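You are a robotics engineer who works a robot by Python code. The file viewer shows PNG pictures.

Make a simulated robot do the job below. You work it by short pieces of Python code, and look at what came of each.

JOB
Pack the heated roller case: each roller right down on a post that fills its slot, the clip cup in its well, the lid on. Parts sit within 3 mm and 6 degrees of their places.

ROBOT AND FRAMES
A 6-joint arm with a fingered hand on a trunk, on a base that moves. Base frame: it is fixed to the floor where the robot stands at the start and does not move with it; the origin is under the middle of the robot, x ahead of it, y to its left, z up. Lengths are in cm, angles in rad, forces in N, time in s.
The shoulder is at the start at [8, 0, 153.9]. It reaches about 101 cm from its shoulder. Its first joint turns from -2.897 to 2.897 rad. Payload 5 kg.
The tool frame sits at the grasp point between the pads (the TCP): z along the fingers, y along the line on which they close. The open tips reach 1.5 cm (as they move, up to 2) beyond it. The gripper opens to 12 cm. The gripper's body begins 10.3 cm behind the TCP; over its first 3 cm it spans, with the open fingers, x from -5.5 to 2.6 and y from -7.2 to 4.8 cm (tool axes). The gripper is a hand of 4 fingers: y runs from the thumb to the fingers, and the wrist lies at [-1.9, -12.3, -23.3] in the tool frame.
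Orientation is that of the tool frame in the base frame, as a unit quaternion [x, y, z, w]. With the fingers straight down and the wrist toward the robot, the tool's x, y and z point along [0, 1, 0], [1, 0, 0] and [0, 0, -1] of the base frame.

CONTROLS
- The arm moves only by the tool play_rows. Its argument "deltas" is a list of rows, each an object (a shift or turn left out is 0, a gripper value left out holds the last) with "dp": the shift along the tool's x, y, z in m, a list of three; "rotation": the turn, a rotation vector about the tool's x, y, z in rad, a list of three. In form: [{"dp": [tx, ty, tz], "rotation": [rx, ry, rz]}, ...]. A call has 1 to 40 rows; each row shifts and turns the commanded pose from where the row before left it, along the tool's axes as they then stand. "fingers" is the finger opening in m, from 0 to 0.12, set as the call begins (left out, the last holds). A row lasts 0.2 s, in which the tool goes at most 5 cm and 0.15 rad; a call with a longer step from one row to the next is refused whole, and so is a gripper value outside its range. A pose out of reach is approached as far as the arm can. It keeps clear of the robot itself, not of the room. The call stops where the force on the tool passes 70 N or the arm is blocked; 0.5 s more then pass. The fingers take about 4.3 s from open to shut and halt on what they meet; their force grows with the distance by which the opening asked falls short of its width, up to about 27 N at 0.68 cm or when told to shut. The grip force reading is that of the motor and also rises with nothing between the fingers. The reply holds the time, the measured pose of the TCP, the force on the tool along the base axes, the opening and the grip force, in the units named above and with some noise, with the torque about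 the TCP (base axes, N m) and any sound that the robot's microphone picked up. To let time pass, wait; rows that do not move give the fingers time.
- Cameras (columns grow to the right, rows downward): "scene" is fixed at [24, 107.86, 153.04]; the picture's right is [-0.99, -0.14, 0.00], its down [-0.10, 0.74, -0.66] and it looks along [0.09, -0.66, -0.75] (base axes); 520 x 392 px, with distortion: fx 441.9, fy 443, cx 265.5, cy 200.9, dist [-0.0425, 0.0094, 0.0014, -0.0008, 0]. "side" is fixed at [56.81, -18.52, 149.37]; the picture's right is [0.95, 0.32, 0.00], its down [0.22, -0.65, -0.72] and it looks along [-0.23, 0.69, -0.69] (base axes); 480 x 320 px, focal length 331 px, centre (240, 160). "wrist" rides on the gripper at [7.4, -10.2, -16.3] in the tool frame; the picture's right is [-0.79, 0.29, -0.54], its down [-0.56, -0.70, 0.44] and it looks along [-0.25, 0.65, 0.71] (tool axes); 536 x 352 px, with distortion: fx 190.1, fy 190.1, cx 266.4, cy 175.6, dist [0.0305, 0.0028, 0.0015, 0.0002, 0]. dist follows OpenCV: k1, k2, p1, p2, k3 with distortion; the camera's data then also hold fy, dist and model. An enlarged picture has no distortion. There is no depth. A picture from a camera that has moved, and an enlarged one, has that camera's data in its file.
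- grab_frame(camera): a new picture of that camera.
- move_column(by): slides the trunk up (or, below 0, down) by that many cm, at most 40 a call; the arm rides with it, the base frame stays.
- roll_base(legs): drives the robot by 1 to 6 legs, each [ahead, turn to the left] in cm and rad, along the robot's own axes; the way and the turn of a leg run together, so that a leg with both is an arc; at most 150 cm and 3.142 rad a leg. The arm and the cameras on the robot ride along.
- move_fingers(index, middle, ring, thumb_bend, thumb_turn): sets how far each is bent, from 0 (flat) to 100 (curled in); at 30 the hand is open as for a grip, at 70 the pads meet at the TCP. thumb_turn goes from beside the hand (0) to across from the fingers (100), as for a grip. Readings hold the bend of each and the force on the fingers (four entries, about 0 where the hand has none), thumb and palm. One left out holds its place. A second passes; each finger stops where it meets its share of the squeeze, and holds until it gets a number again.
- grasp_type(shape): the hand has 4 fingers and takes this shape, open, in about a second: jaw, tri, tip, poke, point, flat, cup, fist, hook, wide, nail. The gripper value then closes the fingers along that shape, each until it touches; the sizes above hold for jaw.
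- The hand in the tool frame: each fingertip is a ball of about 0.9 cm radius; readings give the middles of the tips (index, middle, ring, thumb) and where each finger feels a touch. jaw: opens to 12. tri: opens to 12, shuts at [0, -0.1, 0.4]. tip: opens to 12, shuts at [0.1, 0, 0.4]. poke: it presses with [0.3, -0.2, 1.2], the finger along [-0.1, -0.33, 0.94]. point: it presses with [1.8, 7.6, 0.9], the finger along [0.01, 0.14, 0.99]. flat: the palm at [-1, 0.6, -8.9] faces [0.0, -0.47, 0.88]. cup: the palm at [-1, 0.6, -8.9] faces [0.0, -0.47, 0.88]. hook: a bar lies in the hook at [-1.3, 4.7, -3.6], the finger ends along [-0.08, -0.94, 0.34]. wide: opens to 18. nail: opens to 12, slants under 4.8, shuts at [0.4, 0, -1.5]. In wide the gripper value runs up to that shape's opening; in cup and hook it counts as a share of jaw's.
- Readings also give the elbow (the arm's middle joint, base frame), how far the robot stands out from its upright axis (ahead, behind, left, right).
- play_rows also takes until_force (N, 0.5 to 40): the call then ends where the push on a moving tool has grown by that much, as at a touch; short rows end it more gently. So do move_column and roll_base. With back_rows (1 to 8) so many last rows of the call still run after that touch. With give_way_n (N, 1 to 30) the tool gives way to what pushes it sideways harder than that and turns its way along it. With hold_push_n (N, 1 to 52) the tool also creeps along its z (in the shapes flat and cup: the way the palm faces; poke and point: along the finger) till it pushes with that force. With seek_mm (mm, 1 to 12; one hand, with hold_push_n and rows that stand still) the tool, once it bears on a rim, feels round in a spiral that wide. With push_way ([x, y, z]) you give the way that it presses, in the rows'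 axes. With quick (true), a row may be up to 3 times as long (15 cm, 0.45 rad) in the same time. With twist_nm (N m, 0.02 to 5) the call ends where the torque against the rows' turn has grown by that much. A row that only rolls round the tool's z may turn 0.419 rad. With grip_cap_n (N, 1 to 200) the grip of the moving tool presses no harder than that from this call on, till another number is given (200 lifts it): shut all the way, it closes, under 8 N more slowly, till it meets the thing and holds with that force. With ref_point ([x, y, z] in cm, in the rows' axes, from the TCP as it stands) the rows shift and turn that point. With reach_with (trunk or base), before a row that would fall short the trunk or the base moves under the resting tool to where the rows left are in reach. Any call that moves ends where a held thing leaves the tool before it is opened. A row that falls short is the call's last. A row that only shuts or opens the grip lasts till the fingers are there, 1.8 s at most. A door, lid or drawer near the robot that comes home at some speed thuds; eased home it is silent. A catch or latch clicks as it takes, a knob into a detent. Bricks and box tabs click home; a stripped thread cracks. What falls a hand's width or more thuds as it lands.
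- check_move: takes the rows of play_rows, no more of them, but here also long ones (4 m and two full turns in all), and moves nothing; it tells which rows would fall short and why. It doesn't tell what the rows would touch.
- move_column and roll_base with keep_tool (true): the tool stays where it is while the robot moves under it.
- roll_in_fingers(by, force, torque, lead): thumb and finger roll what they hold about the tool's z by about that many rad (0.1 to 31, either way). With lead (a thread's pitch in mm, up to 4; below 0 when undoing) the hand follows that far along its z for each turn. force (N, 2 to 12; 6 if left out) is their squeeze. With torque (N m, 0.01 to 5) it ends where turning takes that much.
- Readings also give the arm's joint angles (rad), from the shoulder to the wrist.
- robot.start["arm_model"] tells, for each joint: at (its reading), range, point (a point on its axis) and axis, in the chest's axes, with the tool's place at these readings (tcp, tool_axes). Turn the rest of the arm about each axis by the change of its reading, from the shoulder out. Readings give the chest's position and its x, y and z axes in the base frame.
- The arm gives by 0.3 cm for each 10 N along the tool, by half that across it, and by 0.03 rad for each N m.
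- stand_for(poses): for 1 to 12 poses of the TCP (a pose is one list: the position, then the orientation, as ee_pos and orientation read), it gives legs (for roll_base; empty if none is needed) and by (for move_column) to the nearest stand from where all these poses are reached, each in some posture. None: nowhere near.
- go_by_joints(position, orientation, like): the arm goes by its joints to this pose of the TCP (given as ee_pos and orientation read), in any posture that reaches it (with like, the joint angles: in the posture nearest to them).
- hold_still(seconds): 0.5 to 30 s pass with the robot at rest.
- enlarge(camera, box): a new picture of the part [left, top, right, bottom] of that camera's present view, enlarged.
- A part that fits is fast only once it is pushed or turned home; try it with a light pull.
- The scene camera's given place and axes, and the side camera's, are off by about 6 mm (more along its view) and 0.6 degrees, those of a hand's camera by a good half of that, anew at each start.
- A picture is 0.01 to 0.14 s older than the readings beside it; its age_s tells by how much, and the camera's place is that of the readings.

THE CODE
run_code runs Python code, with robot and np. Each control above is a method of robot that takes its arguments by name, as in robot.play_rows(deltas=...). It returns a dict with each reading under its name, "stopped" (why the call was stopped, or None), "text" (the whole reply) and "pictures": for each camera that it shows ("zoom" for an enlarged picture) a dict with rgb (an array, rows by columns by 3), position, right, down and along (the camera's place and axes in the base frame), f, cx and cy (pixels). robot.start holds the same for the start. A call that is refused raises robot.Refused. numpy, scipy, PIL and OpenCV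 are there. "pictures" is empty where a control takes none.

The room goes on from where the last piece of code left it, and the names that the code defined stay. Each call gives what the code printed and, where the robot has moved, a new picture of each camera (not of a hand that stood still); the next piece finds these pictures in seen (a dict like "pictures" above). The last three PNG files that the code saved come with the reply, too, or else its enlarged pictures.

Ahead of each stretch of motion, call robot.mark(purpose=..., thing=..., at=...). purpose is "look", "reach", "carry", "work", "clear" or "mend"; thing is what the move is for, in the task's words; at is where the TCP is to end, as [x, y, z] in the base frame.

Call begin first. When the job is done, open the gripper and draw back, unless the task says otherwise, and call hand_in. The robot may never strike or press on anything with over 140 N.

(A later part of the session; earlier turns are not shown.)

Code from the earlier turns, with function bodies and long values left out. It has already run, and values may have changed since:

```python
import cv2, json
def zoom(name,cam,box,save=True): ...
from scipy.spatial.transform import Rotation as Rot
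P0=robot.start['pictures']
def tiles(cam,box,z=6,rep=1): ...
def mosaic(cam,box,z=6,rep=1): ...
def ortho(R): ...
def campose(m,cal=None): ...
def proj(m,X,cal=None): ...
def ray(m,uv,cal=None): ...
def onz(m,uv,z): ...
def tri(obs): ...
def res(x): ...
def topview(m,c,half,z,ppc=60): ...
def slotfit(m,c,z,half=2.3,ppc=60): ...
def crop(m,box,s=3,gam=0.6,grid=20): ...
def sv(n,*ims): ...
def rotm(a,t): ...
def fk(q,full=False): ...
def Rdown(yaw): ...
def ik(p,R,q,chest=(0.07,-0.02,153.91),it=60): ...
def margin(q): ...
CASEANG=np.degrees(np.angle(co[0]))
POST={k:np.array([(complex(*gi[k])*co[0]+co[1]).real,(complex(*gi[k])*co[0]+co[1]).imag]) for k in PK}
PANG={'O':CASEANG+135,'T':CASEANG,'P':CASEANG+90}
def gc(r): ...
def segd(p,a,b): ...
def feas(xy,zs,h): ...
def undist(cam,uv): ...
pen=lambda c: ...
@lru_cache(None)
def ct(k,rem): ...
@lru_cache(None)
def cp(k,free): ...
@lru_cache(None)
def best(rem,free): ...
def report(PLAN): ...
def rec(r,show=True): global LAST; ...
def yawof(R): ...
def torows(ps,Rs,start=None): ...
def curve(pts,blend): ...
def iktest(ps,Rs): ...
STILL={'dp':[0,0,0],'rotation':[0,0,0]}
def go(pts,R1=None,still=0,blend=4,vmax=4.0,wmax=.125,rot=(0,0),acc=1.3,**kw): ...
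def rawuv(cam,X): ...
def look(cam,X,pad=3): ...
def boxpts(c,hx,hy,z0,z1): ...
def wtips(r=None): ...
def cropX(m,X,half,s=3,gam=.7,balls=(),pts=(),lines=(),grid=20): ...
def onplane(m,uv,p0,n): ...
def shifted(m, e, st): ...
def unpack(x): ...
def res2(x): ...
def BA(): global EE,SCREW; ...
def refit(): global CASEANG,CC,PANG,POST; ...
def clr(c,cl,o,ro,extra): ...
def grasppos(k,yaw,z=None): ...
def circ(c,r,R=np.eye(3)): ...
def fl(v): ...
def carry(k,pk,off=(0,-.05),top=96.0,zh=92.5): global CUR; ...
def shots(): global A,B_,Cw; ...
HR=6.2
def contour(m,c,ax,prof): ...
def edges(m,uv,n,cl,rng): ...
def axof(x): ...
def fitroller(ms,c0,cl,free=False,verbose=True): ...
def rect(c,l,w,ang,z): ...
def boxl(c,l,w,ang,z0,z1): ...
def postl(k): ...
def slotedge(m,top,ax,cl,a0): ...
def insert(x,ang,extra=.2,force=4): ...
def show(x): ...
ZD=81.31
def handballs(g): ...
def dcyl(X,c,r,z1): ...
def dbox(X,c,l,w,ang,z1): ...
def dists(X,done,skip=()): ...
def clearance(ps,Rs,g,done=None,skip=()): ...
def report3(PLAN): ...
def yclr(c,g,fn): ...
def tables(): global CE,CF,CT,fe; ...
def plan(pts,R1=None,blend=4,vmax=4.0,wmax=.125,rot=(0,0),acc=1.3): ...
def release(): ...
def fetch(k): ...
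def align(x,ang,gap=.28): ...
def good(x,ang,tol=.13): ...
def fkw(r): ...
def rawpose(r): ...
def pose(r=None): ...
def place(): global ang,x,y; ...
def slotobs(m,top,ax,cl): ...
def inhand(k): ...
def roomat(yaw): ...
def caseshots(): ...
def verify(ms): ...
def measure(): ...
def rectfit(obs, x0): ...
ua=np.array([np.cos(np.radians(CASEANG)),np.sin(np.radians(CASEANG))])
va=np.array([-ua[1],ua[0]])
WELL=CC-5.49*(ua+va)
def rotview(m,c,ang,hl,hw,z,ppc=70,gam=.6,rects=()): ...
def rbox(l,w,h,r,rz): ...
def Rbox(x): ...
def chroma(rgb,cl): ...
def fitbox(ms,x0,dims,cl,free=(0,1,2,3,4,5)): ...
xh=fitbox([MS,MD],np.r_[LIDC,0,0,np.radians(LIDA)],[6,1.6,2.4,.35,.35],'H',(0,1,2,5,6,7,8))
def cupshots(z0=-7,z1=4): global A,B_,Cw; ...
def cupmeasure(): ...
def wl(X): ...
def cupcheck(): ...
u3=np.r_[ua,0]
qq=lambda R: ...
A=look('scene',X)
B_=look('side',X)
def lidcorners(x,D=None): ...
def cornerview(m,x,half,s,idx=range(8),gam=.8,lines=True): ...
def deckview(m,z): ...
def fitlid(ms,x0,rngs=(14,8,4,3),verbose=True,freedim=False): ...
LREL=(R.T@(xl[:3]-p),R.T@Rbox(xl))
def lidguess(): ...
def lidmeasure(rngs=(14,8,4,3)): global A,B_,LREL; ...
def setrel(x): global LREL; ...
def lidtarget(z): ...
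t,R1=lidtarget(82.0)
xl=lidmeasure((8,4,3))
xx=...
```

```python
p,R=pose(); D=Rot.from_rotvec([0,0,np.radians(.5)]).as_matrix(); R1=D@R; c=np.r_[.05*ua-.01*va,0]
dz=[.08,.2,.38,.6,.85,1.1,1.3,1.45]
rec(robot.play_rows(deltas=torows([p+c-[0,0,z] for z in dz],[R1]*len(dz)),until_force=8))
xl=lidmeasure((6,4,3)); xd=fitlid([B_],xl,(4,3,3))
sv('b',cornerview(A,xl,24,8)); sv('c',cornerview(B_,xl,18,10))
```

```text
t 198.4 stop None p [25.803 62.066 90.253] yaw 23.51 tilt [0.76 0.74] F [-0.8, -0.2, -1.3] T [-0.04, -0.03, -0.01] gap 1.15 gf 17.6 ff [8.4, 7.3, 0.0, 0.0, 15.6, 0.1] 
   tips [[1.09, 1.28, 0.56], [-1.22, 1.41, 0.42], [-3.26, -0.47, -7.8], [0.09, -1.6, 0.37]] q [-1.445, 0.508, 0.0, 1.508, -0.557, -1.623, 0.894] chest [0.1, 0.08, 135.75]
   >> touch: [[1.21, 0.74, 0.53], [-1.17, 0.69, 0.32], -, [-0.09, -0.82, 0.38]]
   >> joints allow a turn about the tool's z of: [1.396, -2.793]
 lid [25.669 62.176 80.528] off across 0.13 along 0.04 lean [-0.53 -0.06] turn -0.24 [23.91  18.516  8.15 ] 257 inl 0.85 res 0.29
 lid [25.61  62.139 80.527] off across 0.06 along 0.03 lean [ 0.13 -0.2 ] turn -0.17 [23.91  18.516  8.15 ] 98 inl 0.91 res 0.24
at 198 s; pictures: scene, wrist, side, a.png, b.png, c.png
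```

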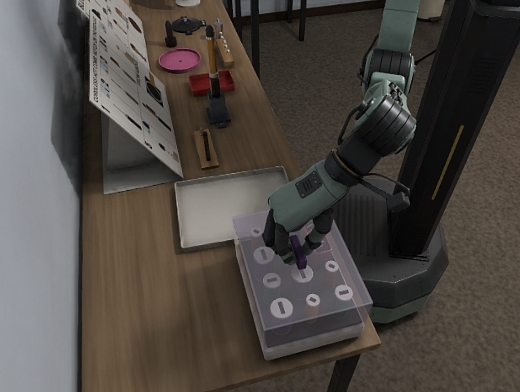

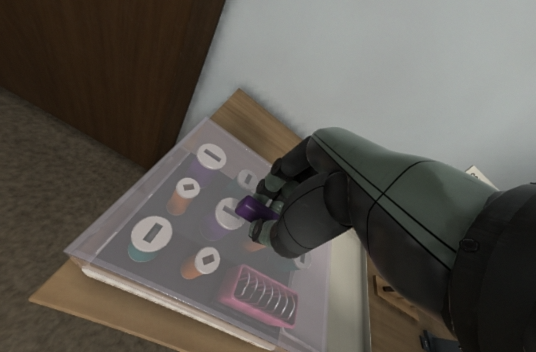

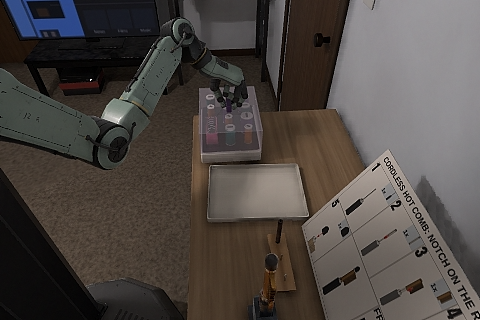

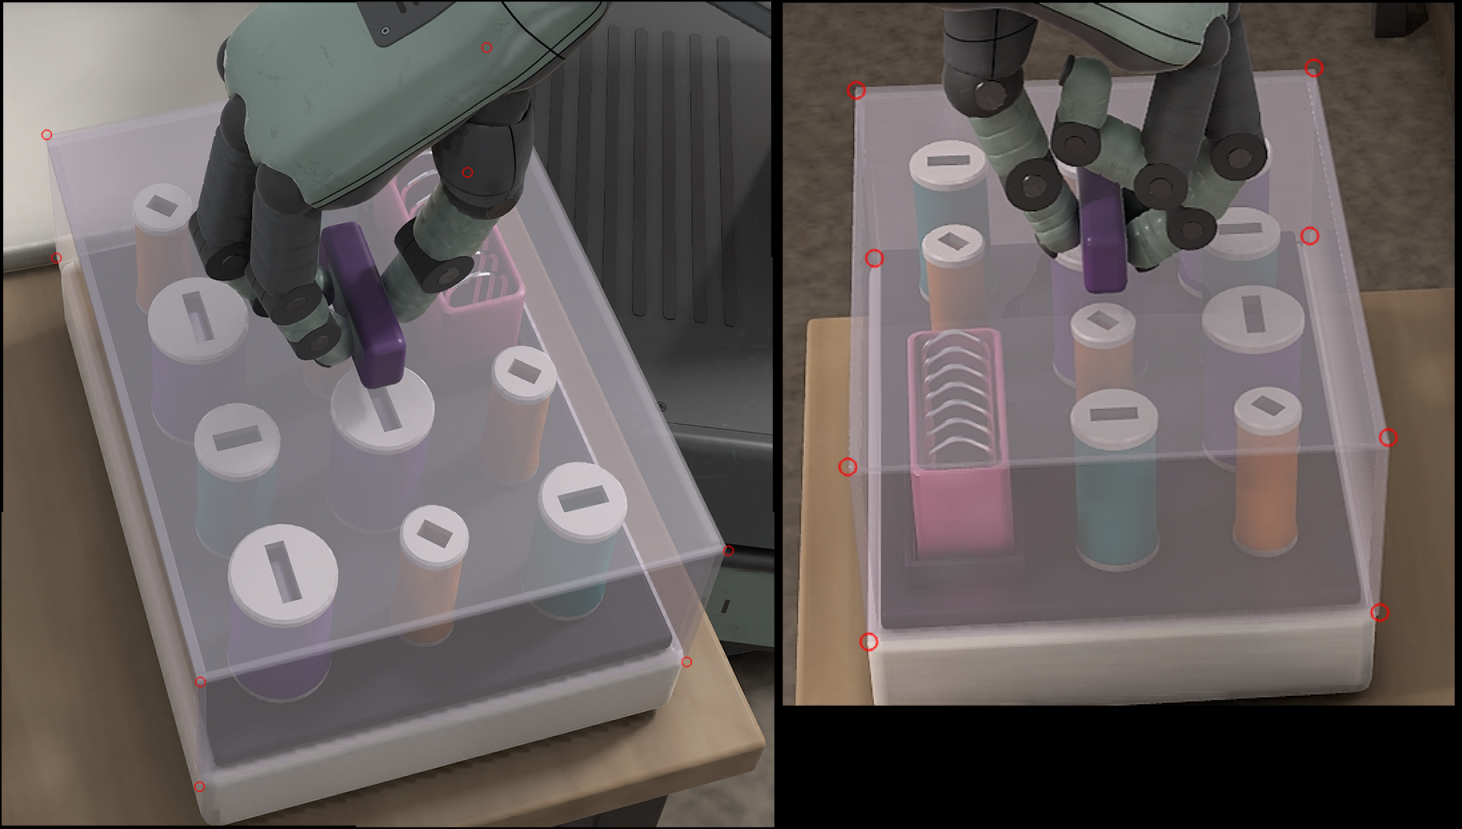

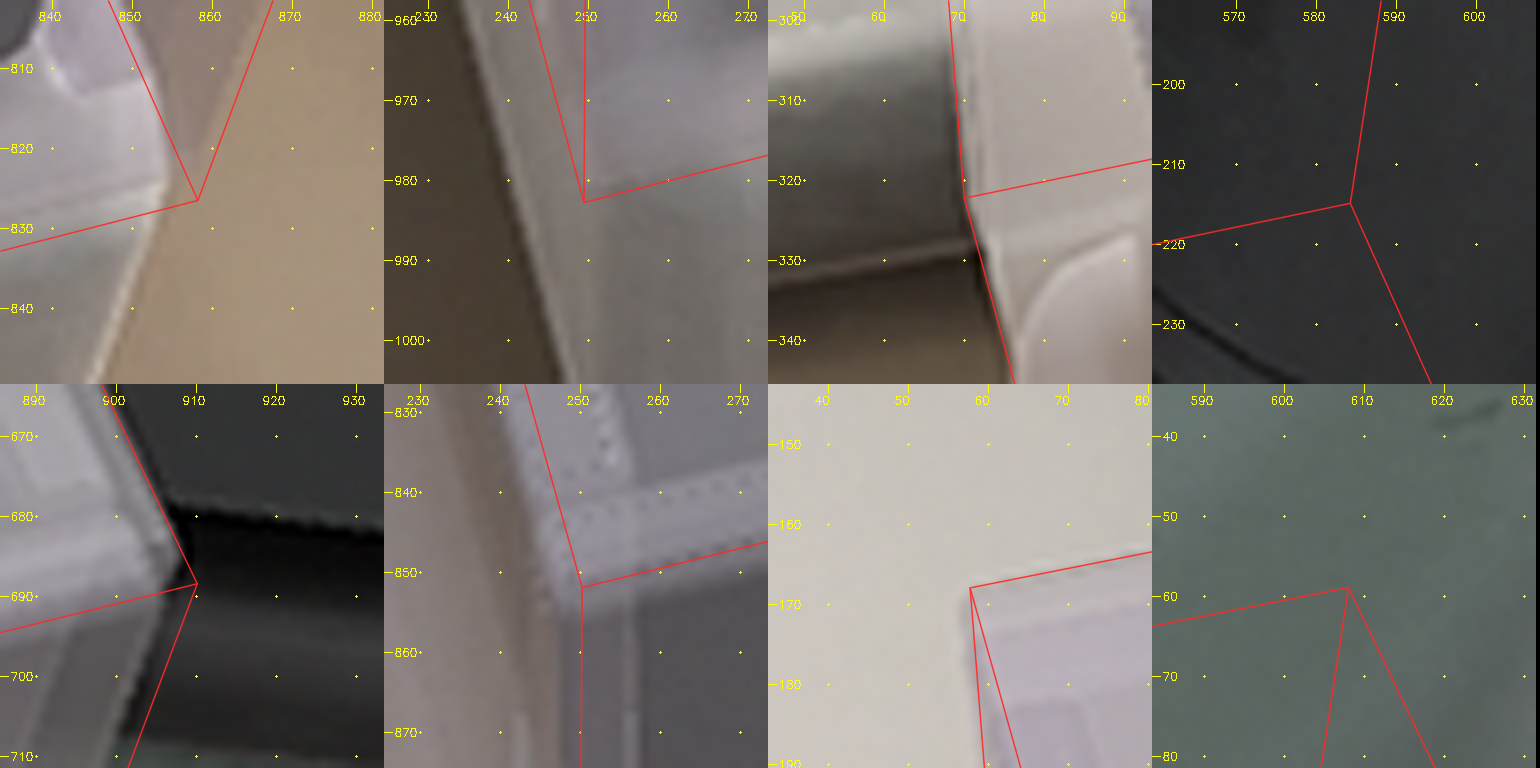

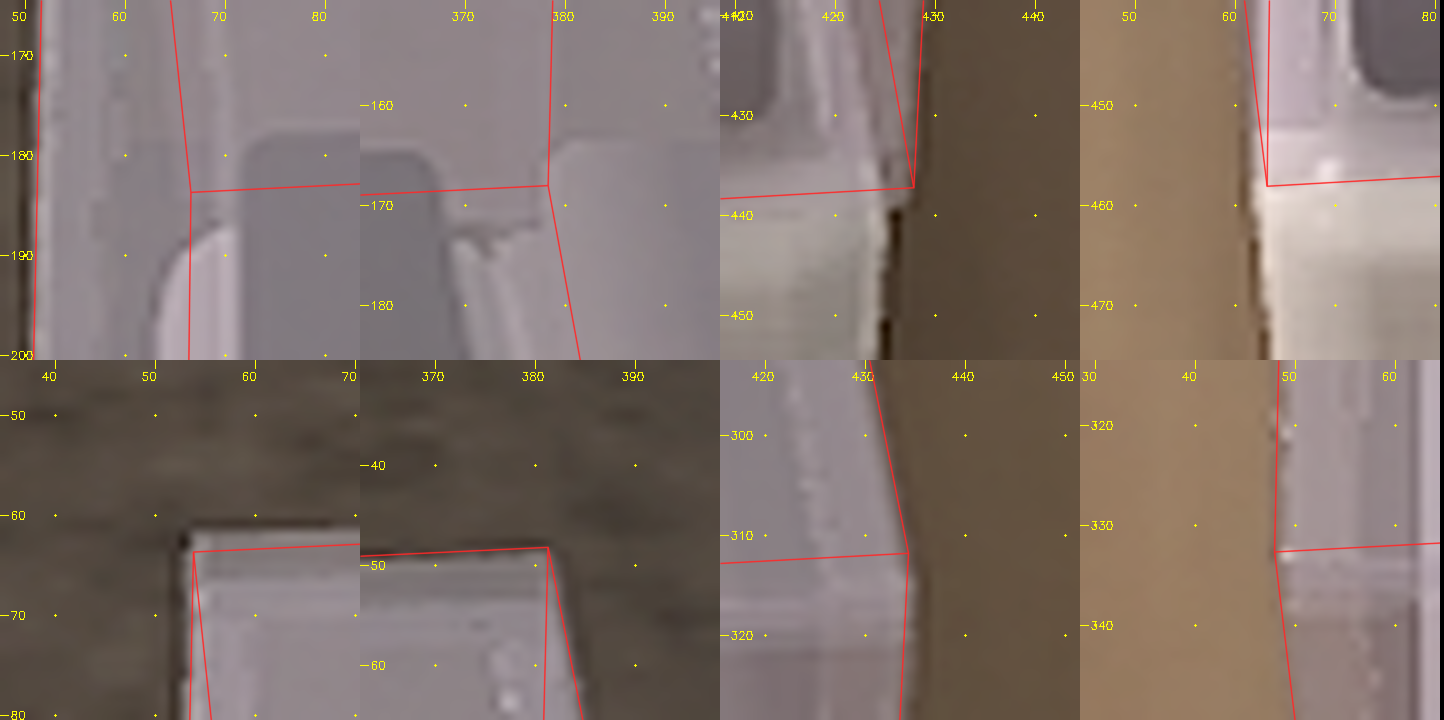

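```python
p,R=pose(); robot.mark(purpose='work',thing='lid',at=fl(p-[0,0,.2]))
dz=[.12,.24,.36,.48]
rec(robot.play_rows(deltas=torows([p-.04*u3-[0,0,z] for z in dz],[R]*len(dz)),until_force=9))
xl=lidmeasure((6,4,3)); xd=fitlid([B_],xd,(4,3,3))
```

```text
t 200.1 stop stopped in row 4: the force on the tool changed by as much as was asked; the commanded pose now lies on the row's line, as far along as the tool got p [25.726 62.182 90.26 ] yaw 23.51 tilt [0.76 0.74] F [1.1, 0.8, 1.2] T [-0.03, -0.06, 0.02] gap 1.15 gf 18.1 ff [8.6, 7.8, 0.1, 0.0, 16.3, 0.1] 
   tips [[1.07, 1.38, 0.53], [-1.17, 1.32, 0.49], [-3.26, -0.47, -7.8], [0.09, -1.6, 0.37]] q [-1.447, 0.51, 0.0, 1.506, -0.557, -1.621, 0.895] chest [0.09, 0.03, 135.75]
   >> touch: [[1.18, 0.71, 0.36], [-1.19, 0.68, 0.54], -, [0.06, -0.91, 0.33]]
   >> joints allow a turn about the tool's z of: [1.396, -2.793]
   >> stopped in row 4: the force on the tool changed by as much as was asked; the commanded pose now lies on the row's line, as far along as the tool got
 lid [25.578 62.247 80.466] off across 0.07 along 0.14 lean [-0.48 -0.14] turn -0.36 [23.91  18.516  8.15 ] 251 inl 0.76 res 0.41
 lid [25.555 62.129 80.485] off across 0.01 along 0.04 lean [ 0.12 -0.08] turn -0.30 [23.91  18.516  8.15 ] 97 inl 0.92 res 0.25
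at 200 s; pictures: scene, wrist, side, a.png
```

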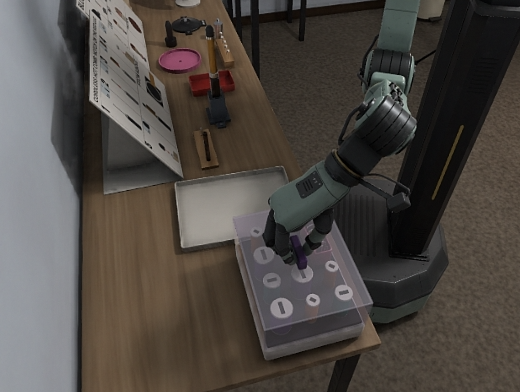

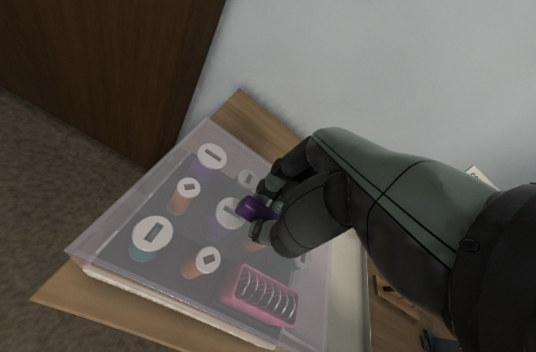

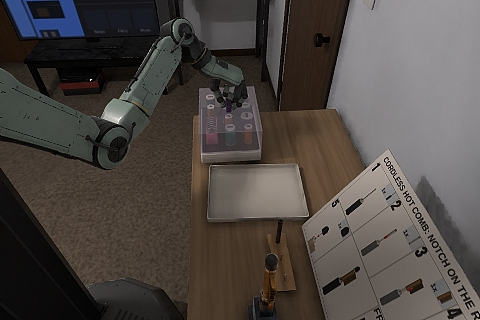

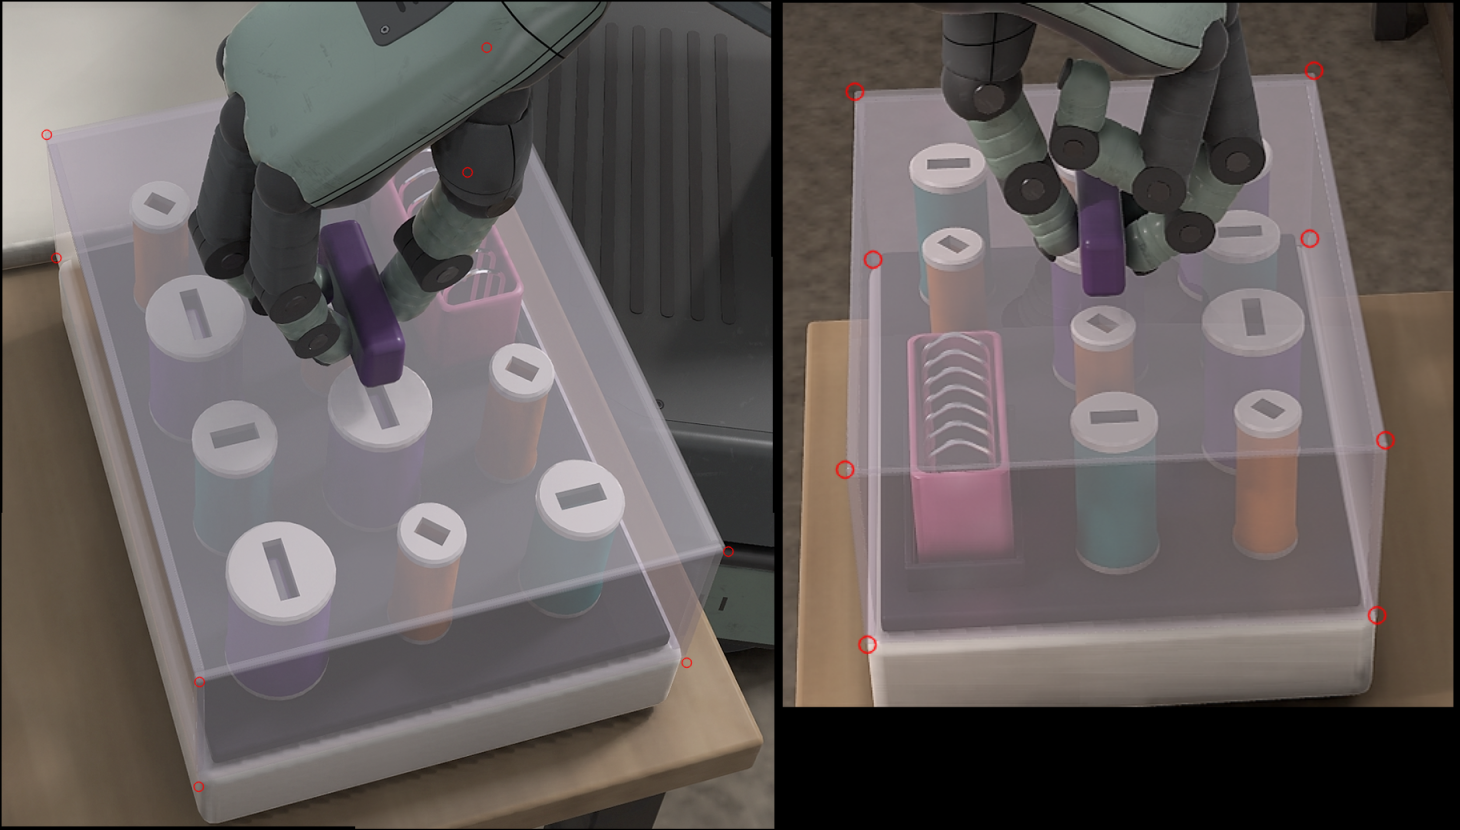

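```python
p,R=pose(); t=np.array([19,55,104.]); robot.mark(purpose='clear',thing='lid',at=fl(t))
rec(robot.play_rows(deltas=[STILL],fingers=.035))
go([np.r_[p[:2],98],t],Rdown(45),blend=[(4,5)],rot=(4,0),fingers=.09)
X=lidcorners(xd); A=look('scene',X,9); B_=look('side',X,8)
xd=fitlid([B_],xd,(4,3,3)); xb=fitlid([A,B_],xd,(2,2)); verify((A,B_))
hh=fitbox([A,B_],np.r_[CC,88.7,0,0,np.radians(CASEANG+90)],xh[6:],'H',(0,1,2,5)); print('handle off',(hh[:2]-CC).round(2))
sv('a',cv2.resize(A['rgb'],None,fx=.8,fy=.8,interpolation=cv2.INTER_AREA),cv2.resize(B_['rgb'],None,fx=1.4,fy=1.4))
sv('b',np.vstack([rotview(m,WELL,CASEANG+90,5.5,2.5,86.28,ppc=70,gam=.9,rects=[(8.4,3.4)]) for m in (A,B_)]))
now=robot.grab_frame(camera='scene')['pictures']['scene']['rgb']; sv('c',P0['scene']['rgb'],now)
```

```text
t 201.8 stop None p [25.667 61.977 90.328] yaw 23.51 tilt [0.6 0.7] F [0.3, -0.7, 3.0] T [-0.04, 0.11, 0.0] gap 3.93 gf 0.0 ff [0.0, 0.0, 0.0, 0.1, 3.1, 0.1] 
   tips [[1.09, 2.75, 0.51], [-1.13, 2.73, 0.42], [-3.34, -0.79, -6.6], [0.01, -3.28, 0.33]] q [-1.445, 0.508, 0.0, 1.51, -0.553, -1.625, 0.894] chest [-0.04, -0.04, 135.87]
   >> mean force: [0.37, 0.36, 1.38]
   >> touch: [-, -, -, [0.39, -3.75, 1.49]]
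   >> joints allow a turn about the tool's z of: [1.396, -2.793]
10 rows; ik (np.float64(0.04), np.float64(0.12), array([-1.49,  0.49,  0.  ,  2.04, -0.44, -1.97,  0.42]))
t 204.2 stop None p [ 18.987  55.058 103.898] yaw 45.33 tilt [ 0.36 -0.02] F [1.0, -0.2, -0.7] T [-0.01, -0.03, 0.01] gap 9.21 gf 0.0 ff [0.0, 0.0, 0.1, 0.0, 0.0, 0.0] 
   tips [[1.18, 5.39, 0.53], [-1.16, 5.41, 0.53], [-3.34, -0.79, -6.6], [-0.05, -5.4, 0.45]] q [-1.492, 0.483, 0.0, 2.042, -0.442, -1.965, 0.41] chest [-0.04, -0.03, 135.86]
   >> joints allow a turn about the tool's z of: [0.175, -1.396]
 lid [25.556 62.15  80.487] off across 0.02 along 0.06 lean [ 0.01 -0.03] turn -0.31 [23.91  18.516  8.15 ] 99 inl 0.99 res 0.04
 lid [25.615 62.146 80.506] off across 0.07 along 0.04 lean [-0.36  0.05] turn -0.37 [23.91  18.516  8.15 ] 288 inl 0.89 res 0.39
T1 e top off [ 0.03 -0.01 -0.01] turn 0.2 [1.0, 0.5]
O1 a top off [ 0.01 -0.01 -0.  ] turn 0.1 [1.0, 0.82]
O4 g top off [ 0.03  0.03 -0.02] turn -0.4 [1.0, 0.74]
P3 f top off [-0.05 -0.4  -0.58] turn 1.2 [0.76, 0.33]
T2 b top off [ 0.04 -0.03 -0.01] turn -0.1 [1.0, 0.57]
T3 j top off [-0.08  0.04 -0.03] turn -0.3 [1.0, 0.65]
O2 d [('side', array([-0.06, -0.02]), np.float64(-1.3))]
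P2 c top off [ 0.01 -0.01 -0.  ] turn -0.1 [1.0, 0.71]
O3 i top off [-0.06 -0.02 -0.03] turn -0.3 [1.0, 0.32]
P1 h top off [-0.07 -0.   -0.01] turn 0.1 [1.0, 0.66]
 box [25.603 62.119 88.703] lean [0. 0.] ang 112.76 [5.96  1.554 2.554 0.35  0.35 ] [139, 139] res 0.26
handle off [0.04 0.03]
at 204 s; pictures: scene, wrist, side, a.png, b.png, c.png
```

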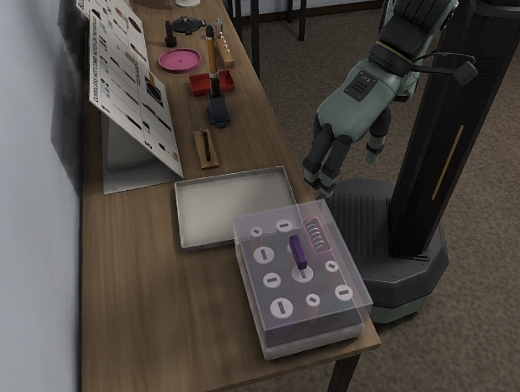

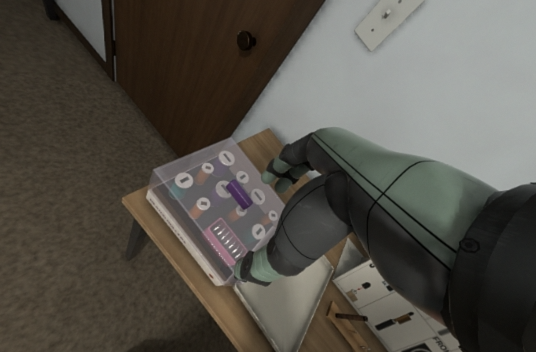

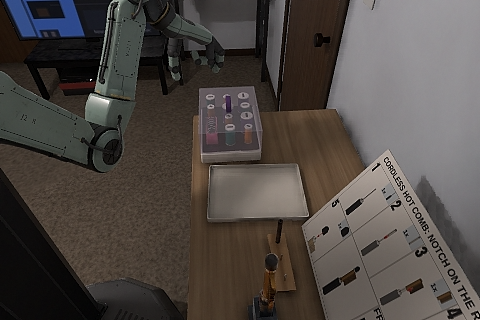

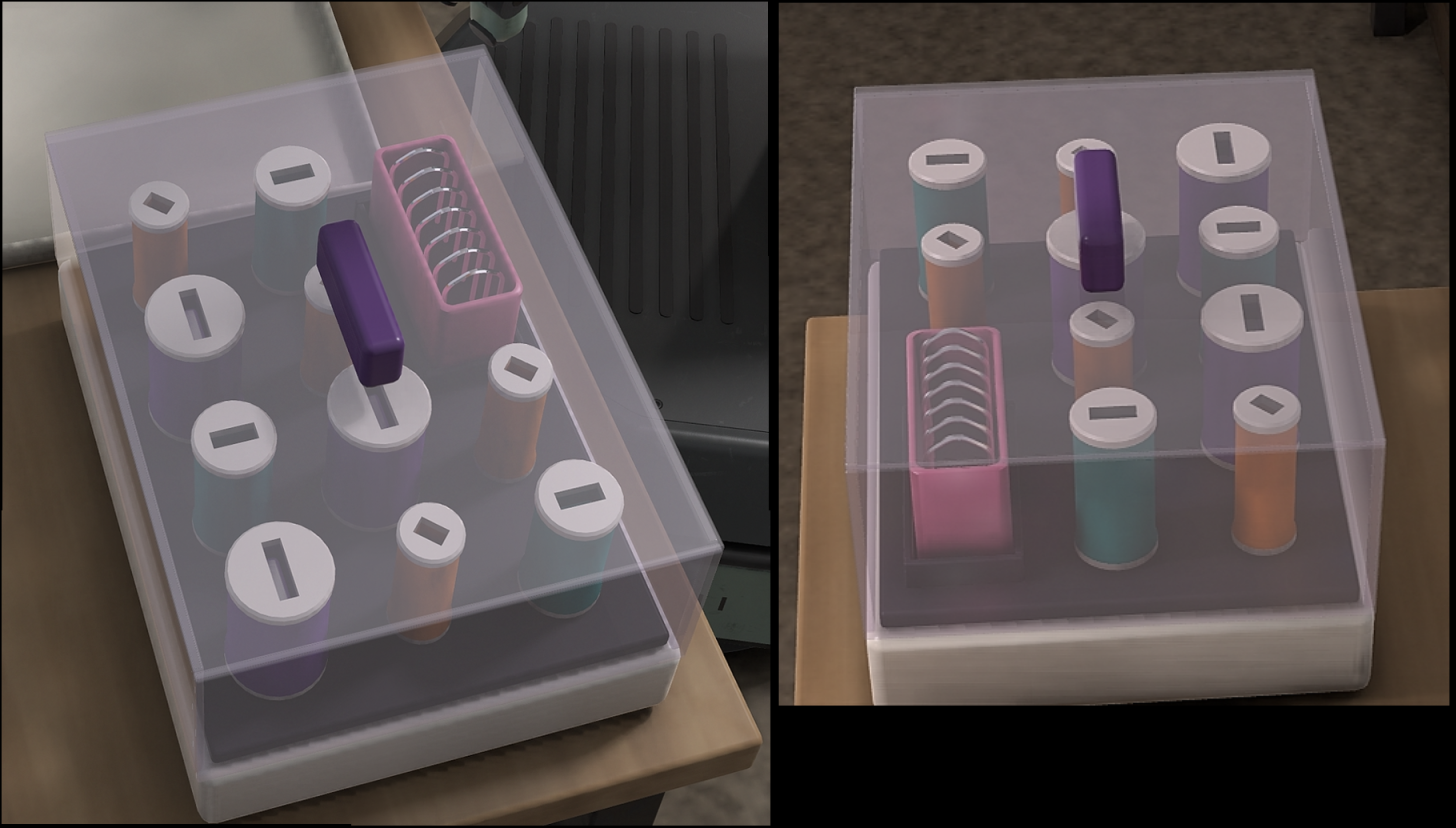

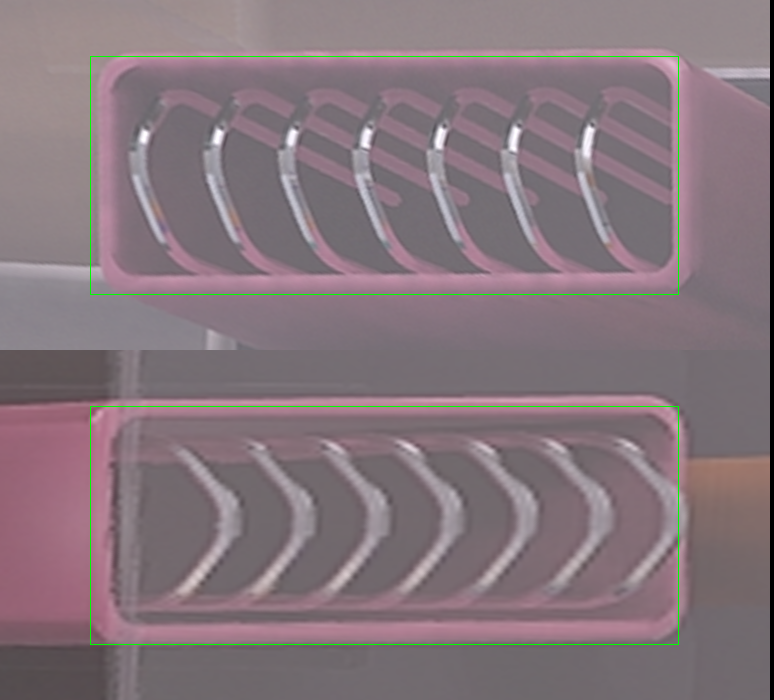

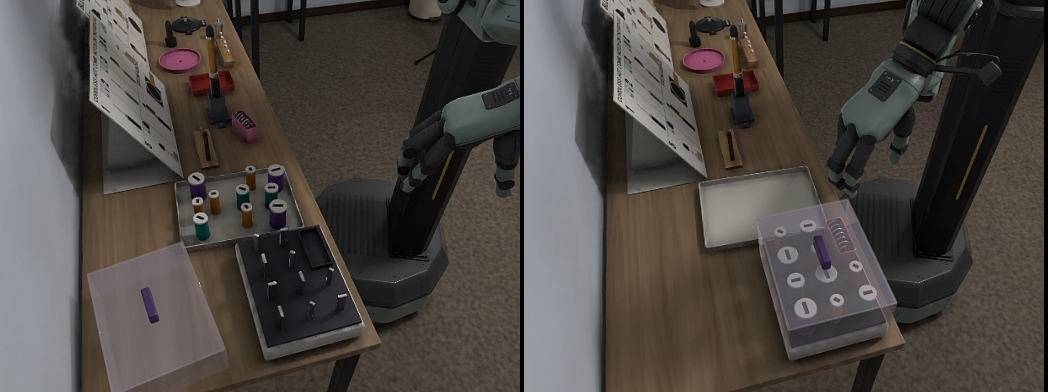

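```python
print(slotedge(A,np.r_[POST['f'],ZD+HR],np.array([0,0,1.]),'P',PANG['P']))
c=np.r_[POST['f'],ZD+HR-.2]; L=[circ(c,1.9)]
sv('a',cropX(A,c,90,3,1,lines=L,grid=0),cropX(B_,c,55,5,1,lines=L,grid=0))
```

```text
{'cam': 'scene', 'ang': np.float64(114.58127039629035), 'inl': np.float64(0.7586206896551724), 'off': array([0.033, 0.007]), 'uv': array([473.803, 501.056])}
at 204 s; pictures: a.png
```

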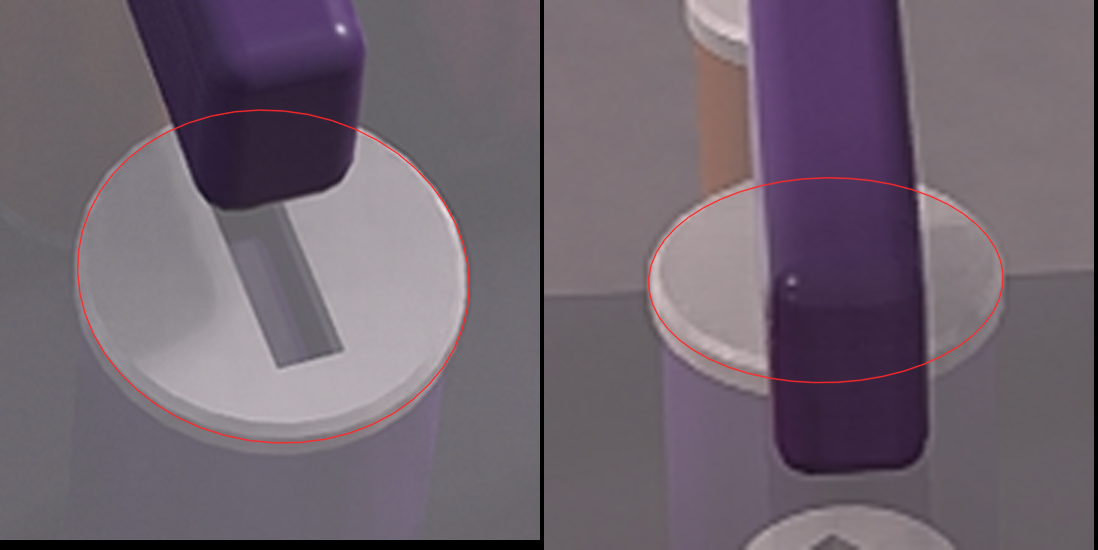

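Request:
hand_in()

```text
Handed in.
```

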